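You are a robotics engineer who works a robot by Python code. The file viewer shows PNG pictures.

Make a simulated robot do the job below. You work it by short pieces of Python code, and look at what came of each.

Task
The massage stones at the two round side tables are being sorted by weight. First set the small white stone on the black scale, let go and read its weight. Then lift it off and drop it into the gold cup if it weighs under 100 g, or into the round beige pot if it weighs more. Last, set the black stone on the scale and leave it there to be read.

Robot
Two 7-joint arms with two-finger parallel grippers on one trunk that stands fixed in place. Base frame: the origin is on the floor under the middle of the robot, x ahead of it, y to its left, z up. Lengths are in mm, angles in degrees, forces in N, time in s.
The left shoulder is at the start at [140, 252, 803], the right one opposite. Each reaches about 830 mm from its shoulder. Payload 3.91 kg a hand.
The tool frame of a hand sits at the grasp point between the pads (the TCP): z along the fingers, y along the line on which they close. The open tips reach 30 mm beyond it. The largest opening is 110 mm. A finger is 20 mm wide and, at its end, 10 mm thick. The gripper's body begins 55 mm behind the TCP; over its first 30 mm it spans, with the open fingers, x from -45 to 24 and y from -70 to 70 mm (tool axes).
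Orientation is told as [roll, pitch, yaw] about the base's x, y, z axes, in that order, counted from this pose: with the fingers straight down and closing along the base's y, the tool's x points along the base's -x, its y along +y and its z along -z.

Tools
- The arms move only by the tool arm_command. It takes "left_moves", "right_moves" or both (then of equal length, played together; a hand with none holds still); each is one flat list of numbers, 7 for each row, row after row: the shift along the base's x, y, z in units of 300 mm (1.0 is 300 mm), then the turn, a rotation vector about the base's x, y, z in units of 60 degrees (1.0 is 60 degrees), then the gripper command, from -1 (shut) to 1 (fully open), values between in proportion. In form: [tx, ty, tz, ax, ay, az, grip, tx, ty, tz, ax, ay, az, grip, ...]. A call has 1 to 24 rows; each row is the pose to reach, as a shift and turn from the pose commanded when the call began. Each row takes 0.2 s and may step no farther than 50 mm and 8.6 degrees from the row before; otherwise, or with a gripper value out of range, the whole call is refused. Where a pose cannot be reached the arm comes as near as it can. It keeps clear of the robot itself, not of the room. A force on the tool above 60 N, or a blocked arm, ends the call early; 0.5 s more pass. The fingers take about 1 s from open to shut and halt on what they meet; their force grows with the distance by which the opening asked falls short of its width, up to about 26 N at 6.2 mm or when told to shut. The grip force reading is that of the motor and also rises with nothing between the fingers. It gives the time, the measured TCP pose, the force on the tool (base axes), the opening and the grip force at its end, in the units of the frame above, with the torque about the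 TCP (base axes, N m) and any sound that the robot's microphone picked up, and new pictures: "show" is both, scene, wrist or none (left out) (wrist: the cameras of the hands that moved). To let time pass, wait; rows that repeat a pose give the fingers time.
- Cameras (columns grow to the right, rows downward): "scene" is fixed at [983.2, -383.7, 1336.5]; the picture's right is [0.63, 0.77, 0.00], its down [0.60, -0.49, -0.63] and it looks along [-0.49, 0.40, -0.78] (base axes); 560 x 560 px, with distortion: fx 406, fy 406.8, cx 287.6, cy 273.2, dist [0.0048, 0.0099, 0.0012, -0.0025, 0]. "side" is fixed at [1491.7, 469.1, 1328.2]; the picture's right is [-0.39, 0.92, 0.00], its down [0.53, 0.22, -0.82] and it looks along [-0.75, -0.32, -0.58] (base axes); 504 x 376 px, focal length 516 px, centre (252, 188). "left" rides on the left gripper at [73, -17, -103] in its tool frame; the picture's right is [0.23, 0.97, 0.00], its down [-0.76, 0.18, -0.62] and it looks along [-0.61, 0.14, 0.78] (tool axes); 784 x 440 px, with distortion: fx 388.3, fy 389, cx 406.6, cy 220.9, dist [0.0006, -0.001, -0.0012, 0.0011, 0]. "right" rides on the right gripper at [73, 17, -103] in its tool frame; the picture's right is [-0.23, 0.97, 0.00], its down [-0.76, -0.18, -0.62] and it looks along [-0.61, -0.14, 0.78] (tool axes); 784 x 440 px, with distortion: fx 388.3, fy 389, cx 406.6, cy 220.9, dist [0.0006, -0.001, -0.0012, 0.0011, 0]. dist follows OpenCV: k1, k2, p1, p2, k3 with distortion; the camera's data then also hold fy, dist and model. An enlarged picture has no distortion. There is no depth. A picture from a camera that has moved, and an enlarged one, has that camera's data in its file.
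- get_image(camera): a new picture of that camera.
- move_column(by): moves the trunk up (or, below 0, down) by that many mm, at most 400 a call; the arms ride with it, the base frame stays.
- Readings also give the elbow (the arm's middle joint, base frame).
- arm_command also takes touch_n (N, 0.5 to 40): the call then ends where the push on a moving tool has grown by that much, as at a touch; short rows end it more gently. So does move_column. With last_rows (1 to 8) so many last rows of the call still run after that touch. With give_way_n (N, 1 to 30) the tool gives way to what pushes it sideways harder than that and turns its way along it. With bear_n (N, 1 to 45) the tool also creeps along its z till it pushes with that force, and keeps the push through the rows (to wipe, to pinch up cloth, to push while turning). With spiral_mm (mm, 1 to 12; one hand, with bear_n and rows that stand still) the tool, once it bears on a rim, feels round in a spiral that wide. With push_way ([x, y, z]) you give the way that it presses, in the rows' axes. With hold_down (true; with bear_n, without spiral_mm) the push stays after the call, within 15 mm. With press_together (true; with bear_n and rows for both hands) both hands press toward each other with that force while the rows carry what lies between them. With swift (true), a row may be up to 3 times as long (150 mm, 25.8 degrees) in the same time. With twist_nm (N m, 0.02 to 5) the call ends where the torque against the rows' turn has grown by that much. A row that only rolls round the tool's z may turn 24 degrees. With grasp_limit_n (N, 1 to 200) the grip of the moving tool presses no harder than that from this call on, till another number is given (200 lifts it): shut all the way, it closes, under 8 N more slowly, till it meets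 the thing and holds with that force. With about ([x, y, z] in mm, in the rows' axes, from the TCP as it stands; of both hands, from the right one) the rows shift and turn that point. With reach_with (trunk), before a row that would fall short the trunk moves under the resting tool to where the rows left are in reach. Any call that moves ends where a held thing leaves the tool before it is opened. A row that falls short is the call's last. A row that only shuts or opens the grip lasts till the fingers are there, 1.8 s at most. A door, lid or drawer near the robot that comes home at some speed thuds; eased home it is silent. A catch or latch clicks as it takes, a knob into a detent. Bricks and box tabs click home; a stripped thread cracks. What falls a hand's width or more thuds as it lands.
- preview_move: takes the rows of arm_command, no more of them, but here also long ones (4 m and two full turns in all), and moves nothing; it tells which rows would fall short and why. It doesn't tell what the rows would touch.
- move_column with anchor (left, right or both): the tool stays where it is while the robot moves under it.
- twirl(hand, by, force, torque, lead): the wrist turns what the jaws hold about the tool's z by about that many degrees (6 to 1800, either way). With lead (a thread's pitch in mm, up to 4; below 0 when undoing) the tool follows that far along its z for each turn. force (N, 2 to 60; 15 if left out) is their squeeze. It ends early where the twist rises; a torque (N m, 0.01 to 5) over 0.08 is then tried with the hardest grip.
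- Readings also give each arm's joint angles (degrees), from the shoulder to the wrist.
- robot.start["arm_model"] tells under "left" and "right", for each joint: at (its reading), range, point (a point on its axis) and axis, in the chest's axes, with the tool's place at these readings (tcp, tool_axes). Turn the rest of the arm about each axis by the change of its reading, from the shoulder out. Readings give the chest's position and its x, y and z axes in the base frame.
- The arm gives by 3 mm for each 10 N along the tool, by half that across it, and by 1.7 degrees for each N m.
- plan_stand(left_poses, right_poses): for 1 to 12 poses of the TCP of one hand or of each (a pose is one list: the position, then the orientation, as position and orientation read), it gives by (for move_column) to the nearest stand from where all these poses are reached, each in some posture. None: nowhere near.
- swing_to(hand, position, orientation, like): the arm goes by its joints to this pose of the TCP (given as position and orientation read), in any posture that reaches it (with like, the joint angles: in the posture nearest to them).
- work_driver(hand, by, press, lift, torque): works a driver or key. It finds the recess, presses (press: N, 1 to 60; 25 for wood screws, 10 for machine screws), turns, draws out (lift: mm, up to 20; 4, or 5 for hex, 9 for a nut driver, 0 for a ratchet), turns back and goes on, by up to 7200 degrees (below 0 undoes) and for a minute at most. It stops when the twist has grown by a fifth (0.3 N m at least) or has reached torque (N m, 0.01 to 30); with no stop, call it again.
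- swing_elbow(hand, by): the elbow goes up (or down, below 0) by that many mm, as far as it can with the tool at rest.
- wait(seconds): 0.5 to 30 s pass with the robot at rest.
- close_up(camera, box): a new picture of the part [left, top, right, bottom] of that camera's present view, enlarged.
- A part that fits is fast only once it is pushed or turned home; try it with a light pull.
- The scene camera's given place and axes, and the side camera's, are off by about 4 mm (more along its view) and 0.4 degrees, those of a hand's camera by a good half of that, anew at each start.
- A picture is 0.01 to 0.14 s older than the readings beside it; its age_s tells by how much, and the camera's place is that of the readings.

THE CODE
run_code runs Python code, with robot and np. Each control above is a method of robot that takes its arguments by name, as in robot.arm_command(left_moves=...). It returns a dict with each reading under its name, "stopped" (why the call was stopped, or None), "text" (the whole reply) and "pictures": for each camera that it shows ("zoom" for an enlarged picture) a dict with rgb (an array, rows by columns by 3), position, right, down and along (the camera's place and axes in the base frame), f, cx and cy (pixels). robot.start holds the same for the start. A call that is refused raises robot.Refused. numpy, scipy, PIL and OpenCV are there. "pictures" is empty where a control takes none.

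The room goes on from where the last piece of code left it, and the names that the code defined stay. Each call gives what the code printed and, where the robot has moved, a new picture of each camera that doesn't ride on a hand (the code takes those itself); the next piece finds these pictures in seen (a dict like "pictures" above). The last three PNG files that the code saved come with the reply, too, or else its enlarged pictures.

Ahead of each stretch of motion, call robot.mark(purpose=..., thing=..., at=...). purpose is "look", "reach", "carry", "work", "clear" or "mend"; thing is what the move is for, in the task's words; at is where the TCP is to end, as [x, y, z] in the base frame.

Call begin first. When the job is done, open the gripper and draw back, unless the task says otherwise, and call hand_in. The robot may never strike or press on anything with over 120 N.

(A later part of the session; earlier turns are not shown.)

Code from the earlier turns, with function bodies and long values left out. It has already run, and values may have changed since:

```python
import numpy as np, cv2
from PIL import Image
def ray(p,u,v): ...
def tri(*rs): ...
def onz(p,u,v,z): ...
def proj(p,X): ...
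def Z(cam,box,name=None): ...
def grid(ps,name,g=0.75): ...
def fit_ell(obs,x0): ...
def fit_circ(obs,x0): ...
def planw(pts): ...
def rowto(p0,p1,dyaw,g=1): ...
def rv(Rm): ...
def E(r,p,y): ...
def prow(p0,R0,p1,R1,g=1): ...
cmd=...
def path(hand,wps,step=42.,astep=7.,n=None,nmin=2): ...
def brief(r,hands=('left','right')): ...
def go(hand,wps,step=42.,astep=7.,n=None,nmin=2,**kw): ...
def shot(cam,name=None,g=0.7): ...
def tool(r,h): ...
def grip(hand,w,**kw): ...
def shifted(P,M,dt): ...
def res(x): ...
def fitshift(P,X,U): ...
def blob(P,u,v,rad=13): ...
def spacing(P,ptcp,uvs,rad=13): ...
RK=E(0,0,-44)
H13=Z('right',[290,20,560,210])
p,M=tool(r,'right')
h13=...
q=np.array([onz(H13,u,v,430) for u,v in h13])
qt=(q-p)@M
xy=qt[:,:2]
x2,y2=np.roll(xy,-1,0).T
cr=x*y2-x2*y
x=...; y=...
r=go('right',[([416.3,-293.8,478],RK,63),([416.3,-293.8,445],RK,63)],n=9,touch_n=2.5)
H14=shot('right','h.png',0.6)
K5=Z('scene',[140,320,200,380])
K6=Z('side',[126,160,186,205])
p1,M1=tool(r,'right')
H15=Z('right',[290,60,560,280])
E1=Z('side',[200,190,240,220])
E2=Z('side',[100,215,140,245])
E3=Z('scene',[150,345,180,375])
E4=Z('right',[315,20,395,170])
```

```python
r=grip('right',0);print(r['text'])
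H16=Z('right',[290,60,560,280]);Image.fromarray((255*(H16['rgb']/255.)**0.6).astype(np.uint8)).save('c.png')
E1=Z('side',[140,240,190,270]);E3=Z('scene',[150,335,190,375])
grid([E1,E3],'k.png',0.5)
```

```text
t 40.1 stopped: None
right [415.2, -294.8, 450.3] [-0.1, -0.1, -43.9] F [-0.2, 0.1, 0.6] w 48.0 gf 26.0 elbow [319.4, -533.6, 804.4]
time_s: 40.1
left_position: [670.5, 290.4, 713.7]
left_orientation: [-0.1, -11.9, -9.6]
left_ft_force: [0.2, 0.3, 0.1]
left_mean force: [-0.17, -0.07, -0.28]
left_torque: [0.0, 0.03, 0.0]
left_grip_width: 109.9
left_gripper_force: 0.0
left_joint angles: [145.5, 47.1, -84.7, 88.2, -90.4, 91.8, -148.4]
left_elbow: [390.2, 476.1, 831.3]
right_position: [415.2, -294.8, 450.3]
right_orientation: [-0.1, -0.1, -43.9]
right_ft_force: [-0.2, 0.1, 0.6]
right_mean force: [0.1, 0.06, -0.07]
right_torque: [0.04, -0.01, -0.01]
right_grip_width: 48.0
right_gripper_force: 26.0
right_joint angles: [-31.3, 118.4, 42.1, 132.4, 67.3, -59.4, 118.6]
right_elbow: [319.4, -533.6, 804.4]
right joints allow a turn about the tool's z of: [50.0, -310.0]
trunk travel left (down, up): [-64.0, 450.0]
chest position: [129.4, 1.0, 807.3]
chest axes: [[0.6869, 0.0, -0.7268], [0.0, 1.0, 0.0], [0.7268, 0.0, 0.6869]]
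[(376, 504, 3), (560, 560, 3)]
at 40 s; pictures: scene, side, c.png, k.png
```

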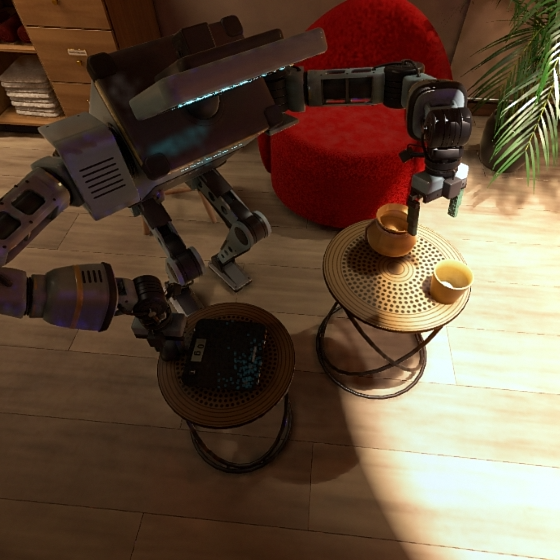

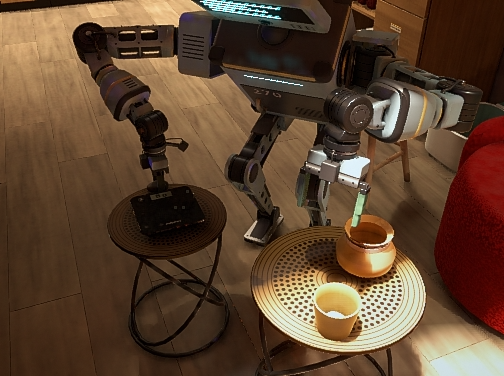

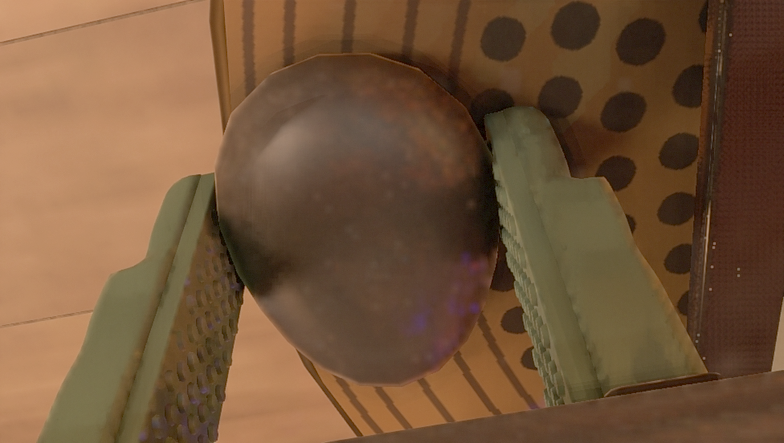

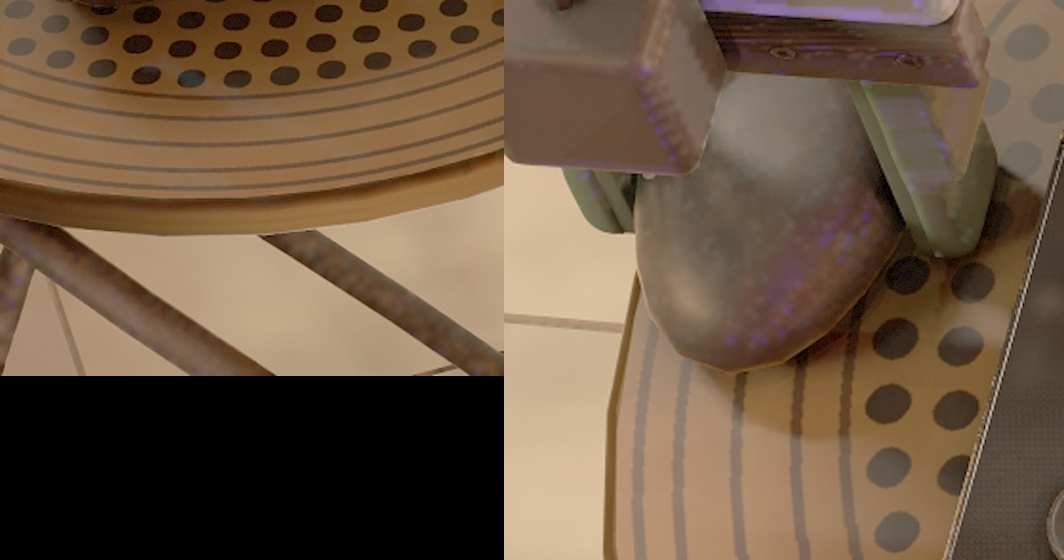

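```python
robot.mark(purpose='carry',thing='black stone onto the black scale',at=[528,-195,482])
p0=cmd['right'][0].copy()
r=go('right',[(p0+[0,0,12],RK,0)],n=4)
print(r['right_torque'])
H17=Z('right',[290,60,560,280])
grid([H16,H17],'c.png',0.55)
K7=Z('side',[126,160,186,205],'k.png')
```

```text
4 rows
t 41.2 stopped: None
right [414.1, -295.0, 462.3] [-0.1, -0.1, -43.9] F [-0.3, 0.2, -1.1] w 48.0 gf 26.3 elbow [313.1, -538.3, 810.4]
[-0.03, -0.01, -0.01]
[(443, 784, 3), (443, 784, 3)]
at 41 s; pictures: scene, side, c.png, k.png
```

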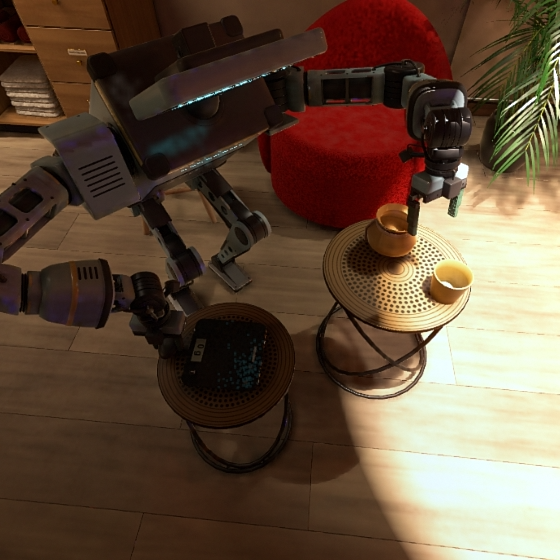

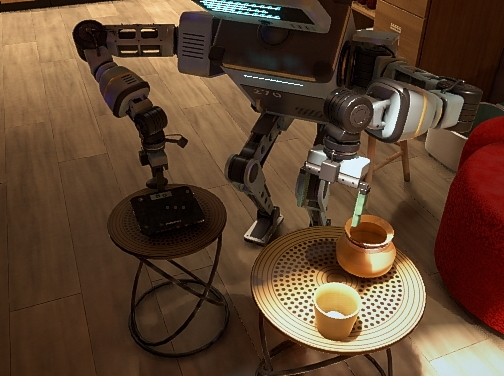

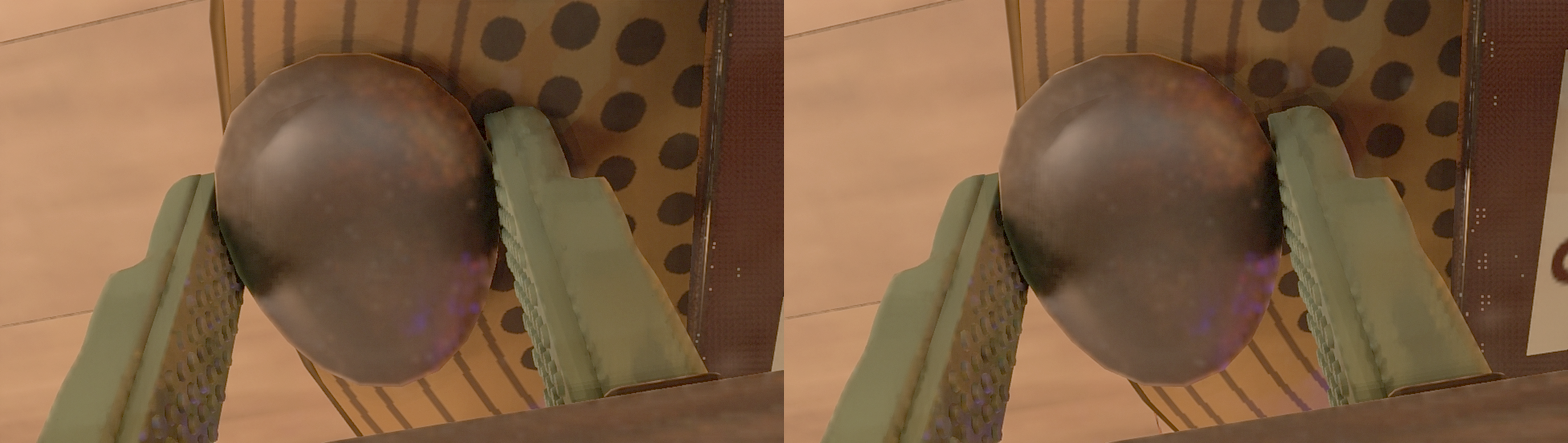

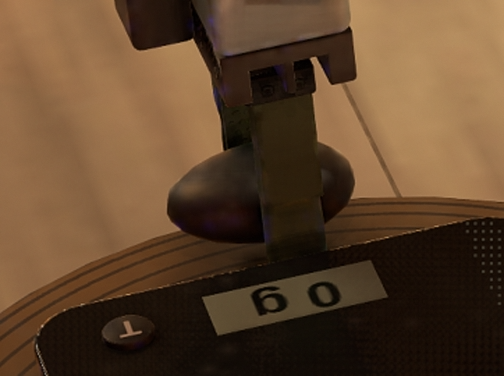

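```python
wps=[([415,-295,490],RK,0),([440,-273,499],RK,0),([518,-204,497],RK,0),([527,-195,488],RK,0)]
r=go('right',wps,step=17)
H18=Z('right',[290,60,560,280])
if not r['stopped'] and 46<r['right_grip_width']<50:
    r=go('right',[([527,-195,476],RK,0)],n=6,touch_n=2)
H19=shot('right','h.png',0.6)
```

```text
14 rows
t 44.5 stopped: None
right [526.9, -194.7, 486.6] [-0.1, -0.1, -43.9] F [-0.6, -0.4, -0.8] w 48.0 gf 25.4 elbow [413.5, -445.2, 818.7]
6 rows
t 46.1 stopped: stopped in row 6 (right hand): the force on the tool changed by as much as was asked; the commanded pose now lies on the row's line, as far along as the tool got
right [526.4, -192.8, 480.9] [0.0, -0.1, -43.9] F [-0.3, -0.8, 0.5] w 48.0 gf 25.6 elbow [412.6, -442.2, 813.1]
at 46 s; pictures: scene, side, h.png
```

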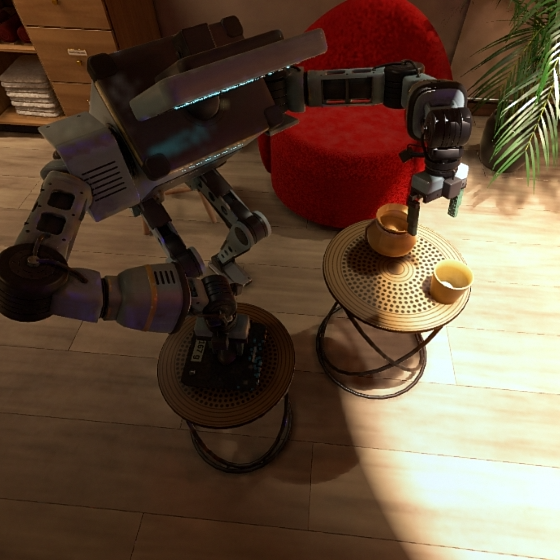

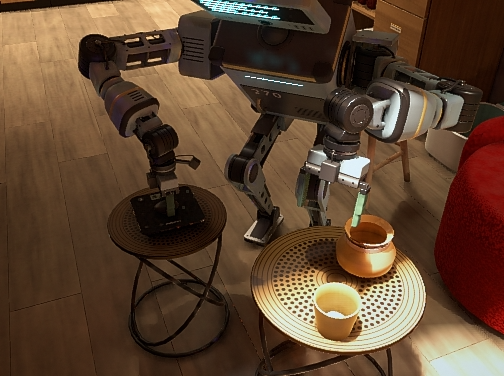

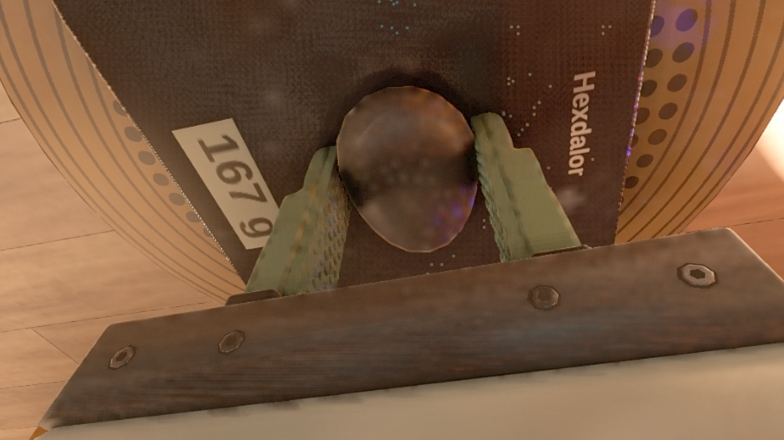

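```python
robot.mark(purpose='clear',thing='black stone on the scale',at=[440,-350,680])
p0=cmd['right'][0].copy()
wps=[(p0+[0,0,42],RK,72),([503,-240,600],RK,92),([440,-350,680],RK,110)]
cmd['right'][2]=70
rows=np.vstack([[0,0,0,0,0,0,70/55-1],path('right',wps,step=36)])
print(robot.preview_move(right_moves=rows.ravel().tolist())['text'])
r=robot.arm_command(right_moves=rows.ravel().tolist());brief(r)
cmd['right']=[np.array(wps[-1][0],float),RK,110]
S8=Z('scene',[150,295,300,445],'s1.png');S9=Z('side',[280,200,420,350]);S10=Z('scene',[320,185,480,345])
grid([S9,S10],'c.png',1.0)
Lz=shot('left','h.png',1.0)
```

```text
every row is in reach
t 49.0 stopped: None
left [670.5, 290.3, 713.6] [-0.1, -11.9, -9.6] F [-0.6, 0.6, 0.0] w 109.9 gf 0.1 elbow [391.0, 477.0, 829.2]
right [440.9, -353.2, 679.1] [0.0, 0.2, -43.9] F [-0.3, 0.5, -0.6] w 109.5 gf 0.2 elbow [228.8, -572.5, 841.2]
[(376, 504, 3), (560, 560, 3)]
at 49 s; pictures: scene, side, s1.png, c.png, h.png
```

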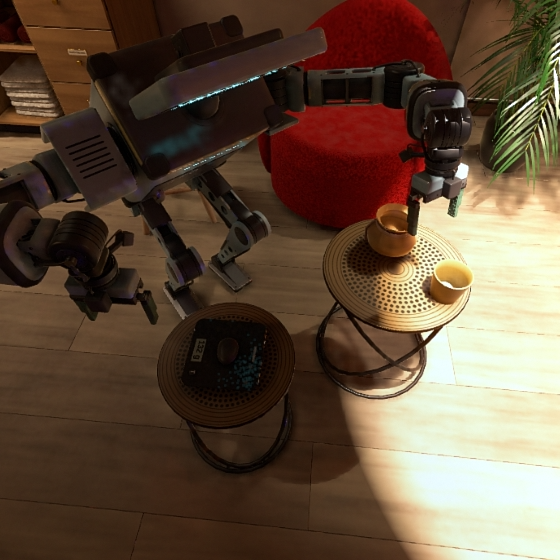

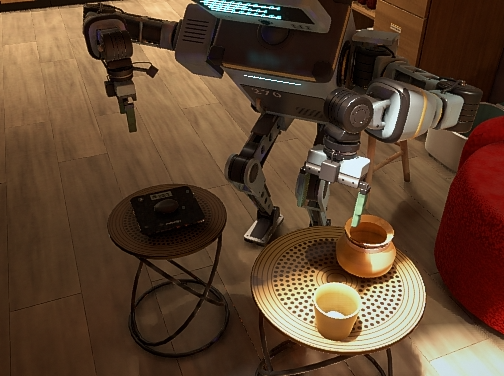

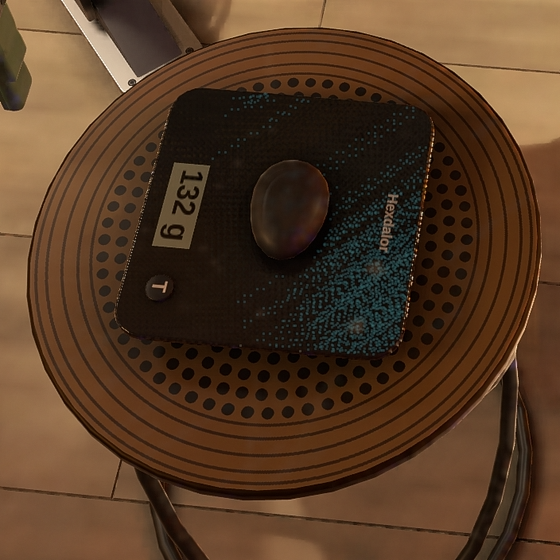

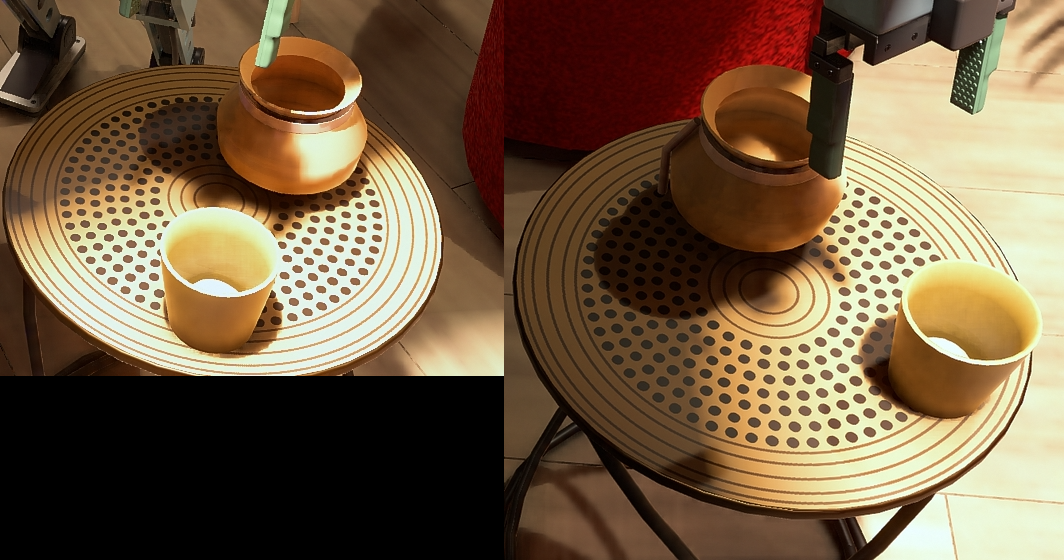

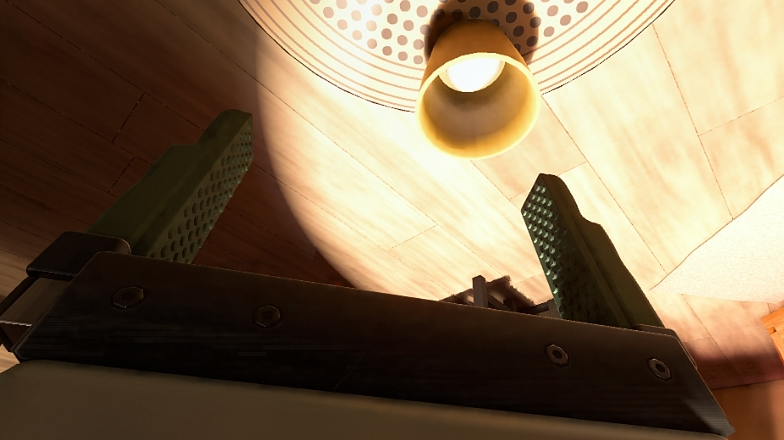

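Request:
hand_in()

```text
Handed in.
```

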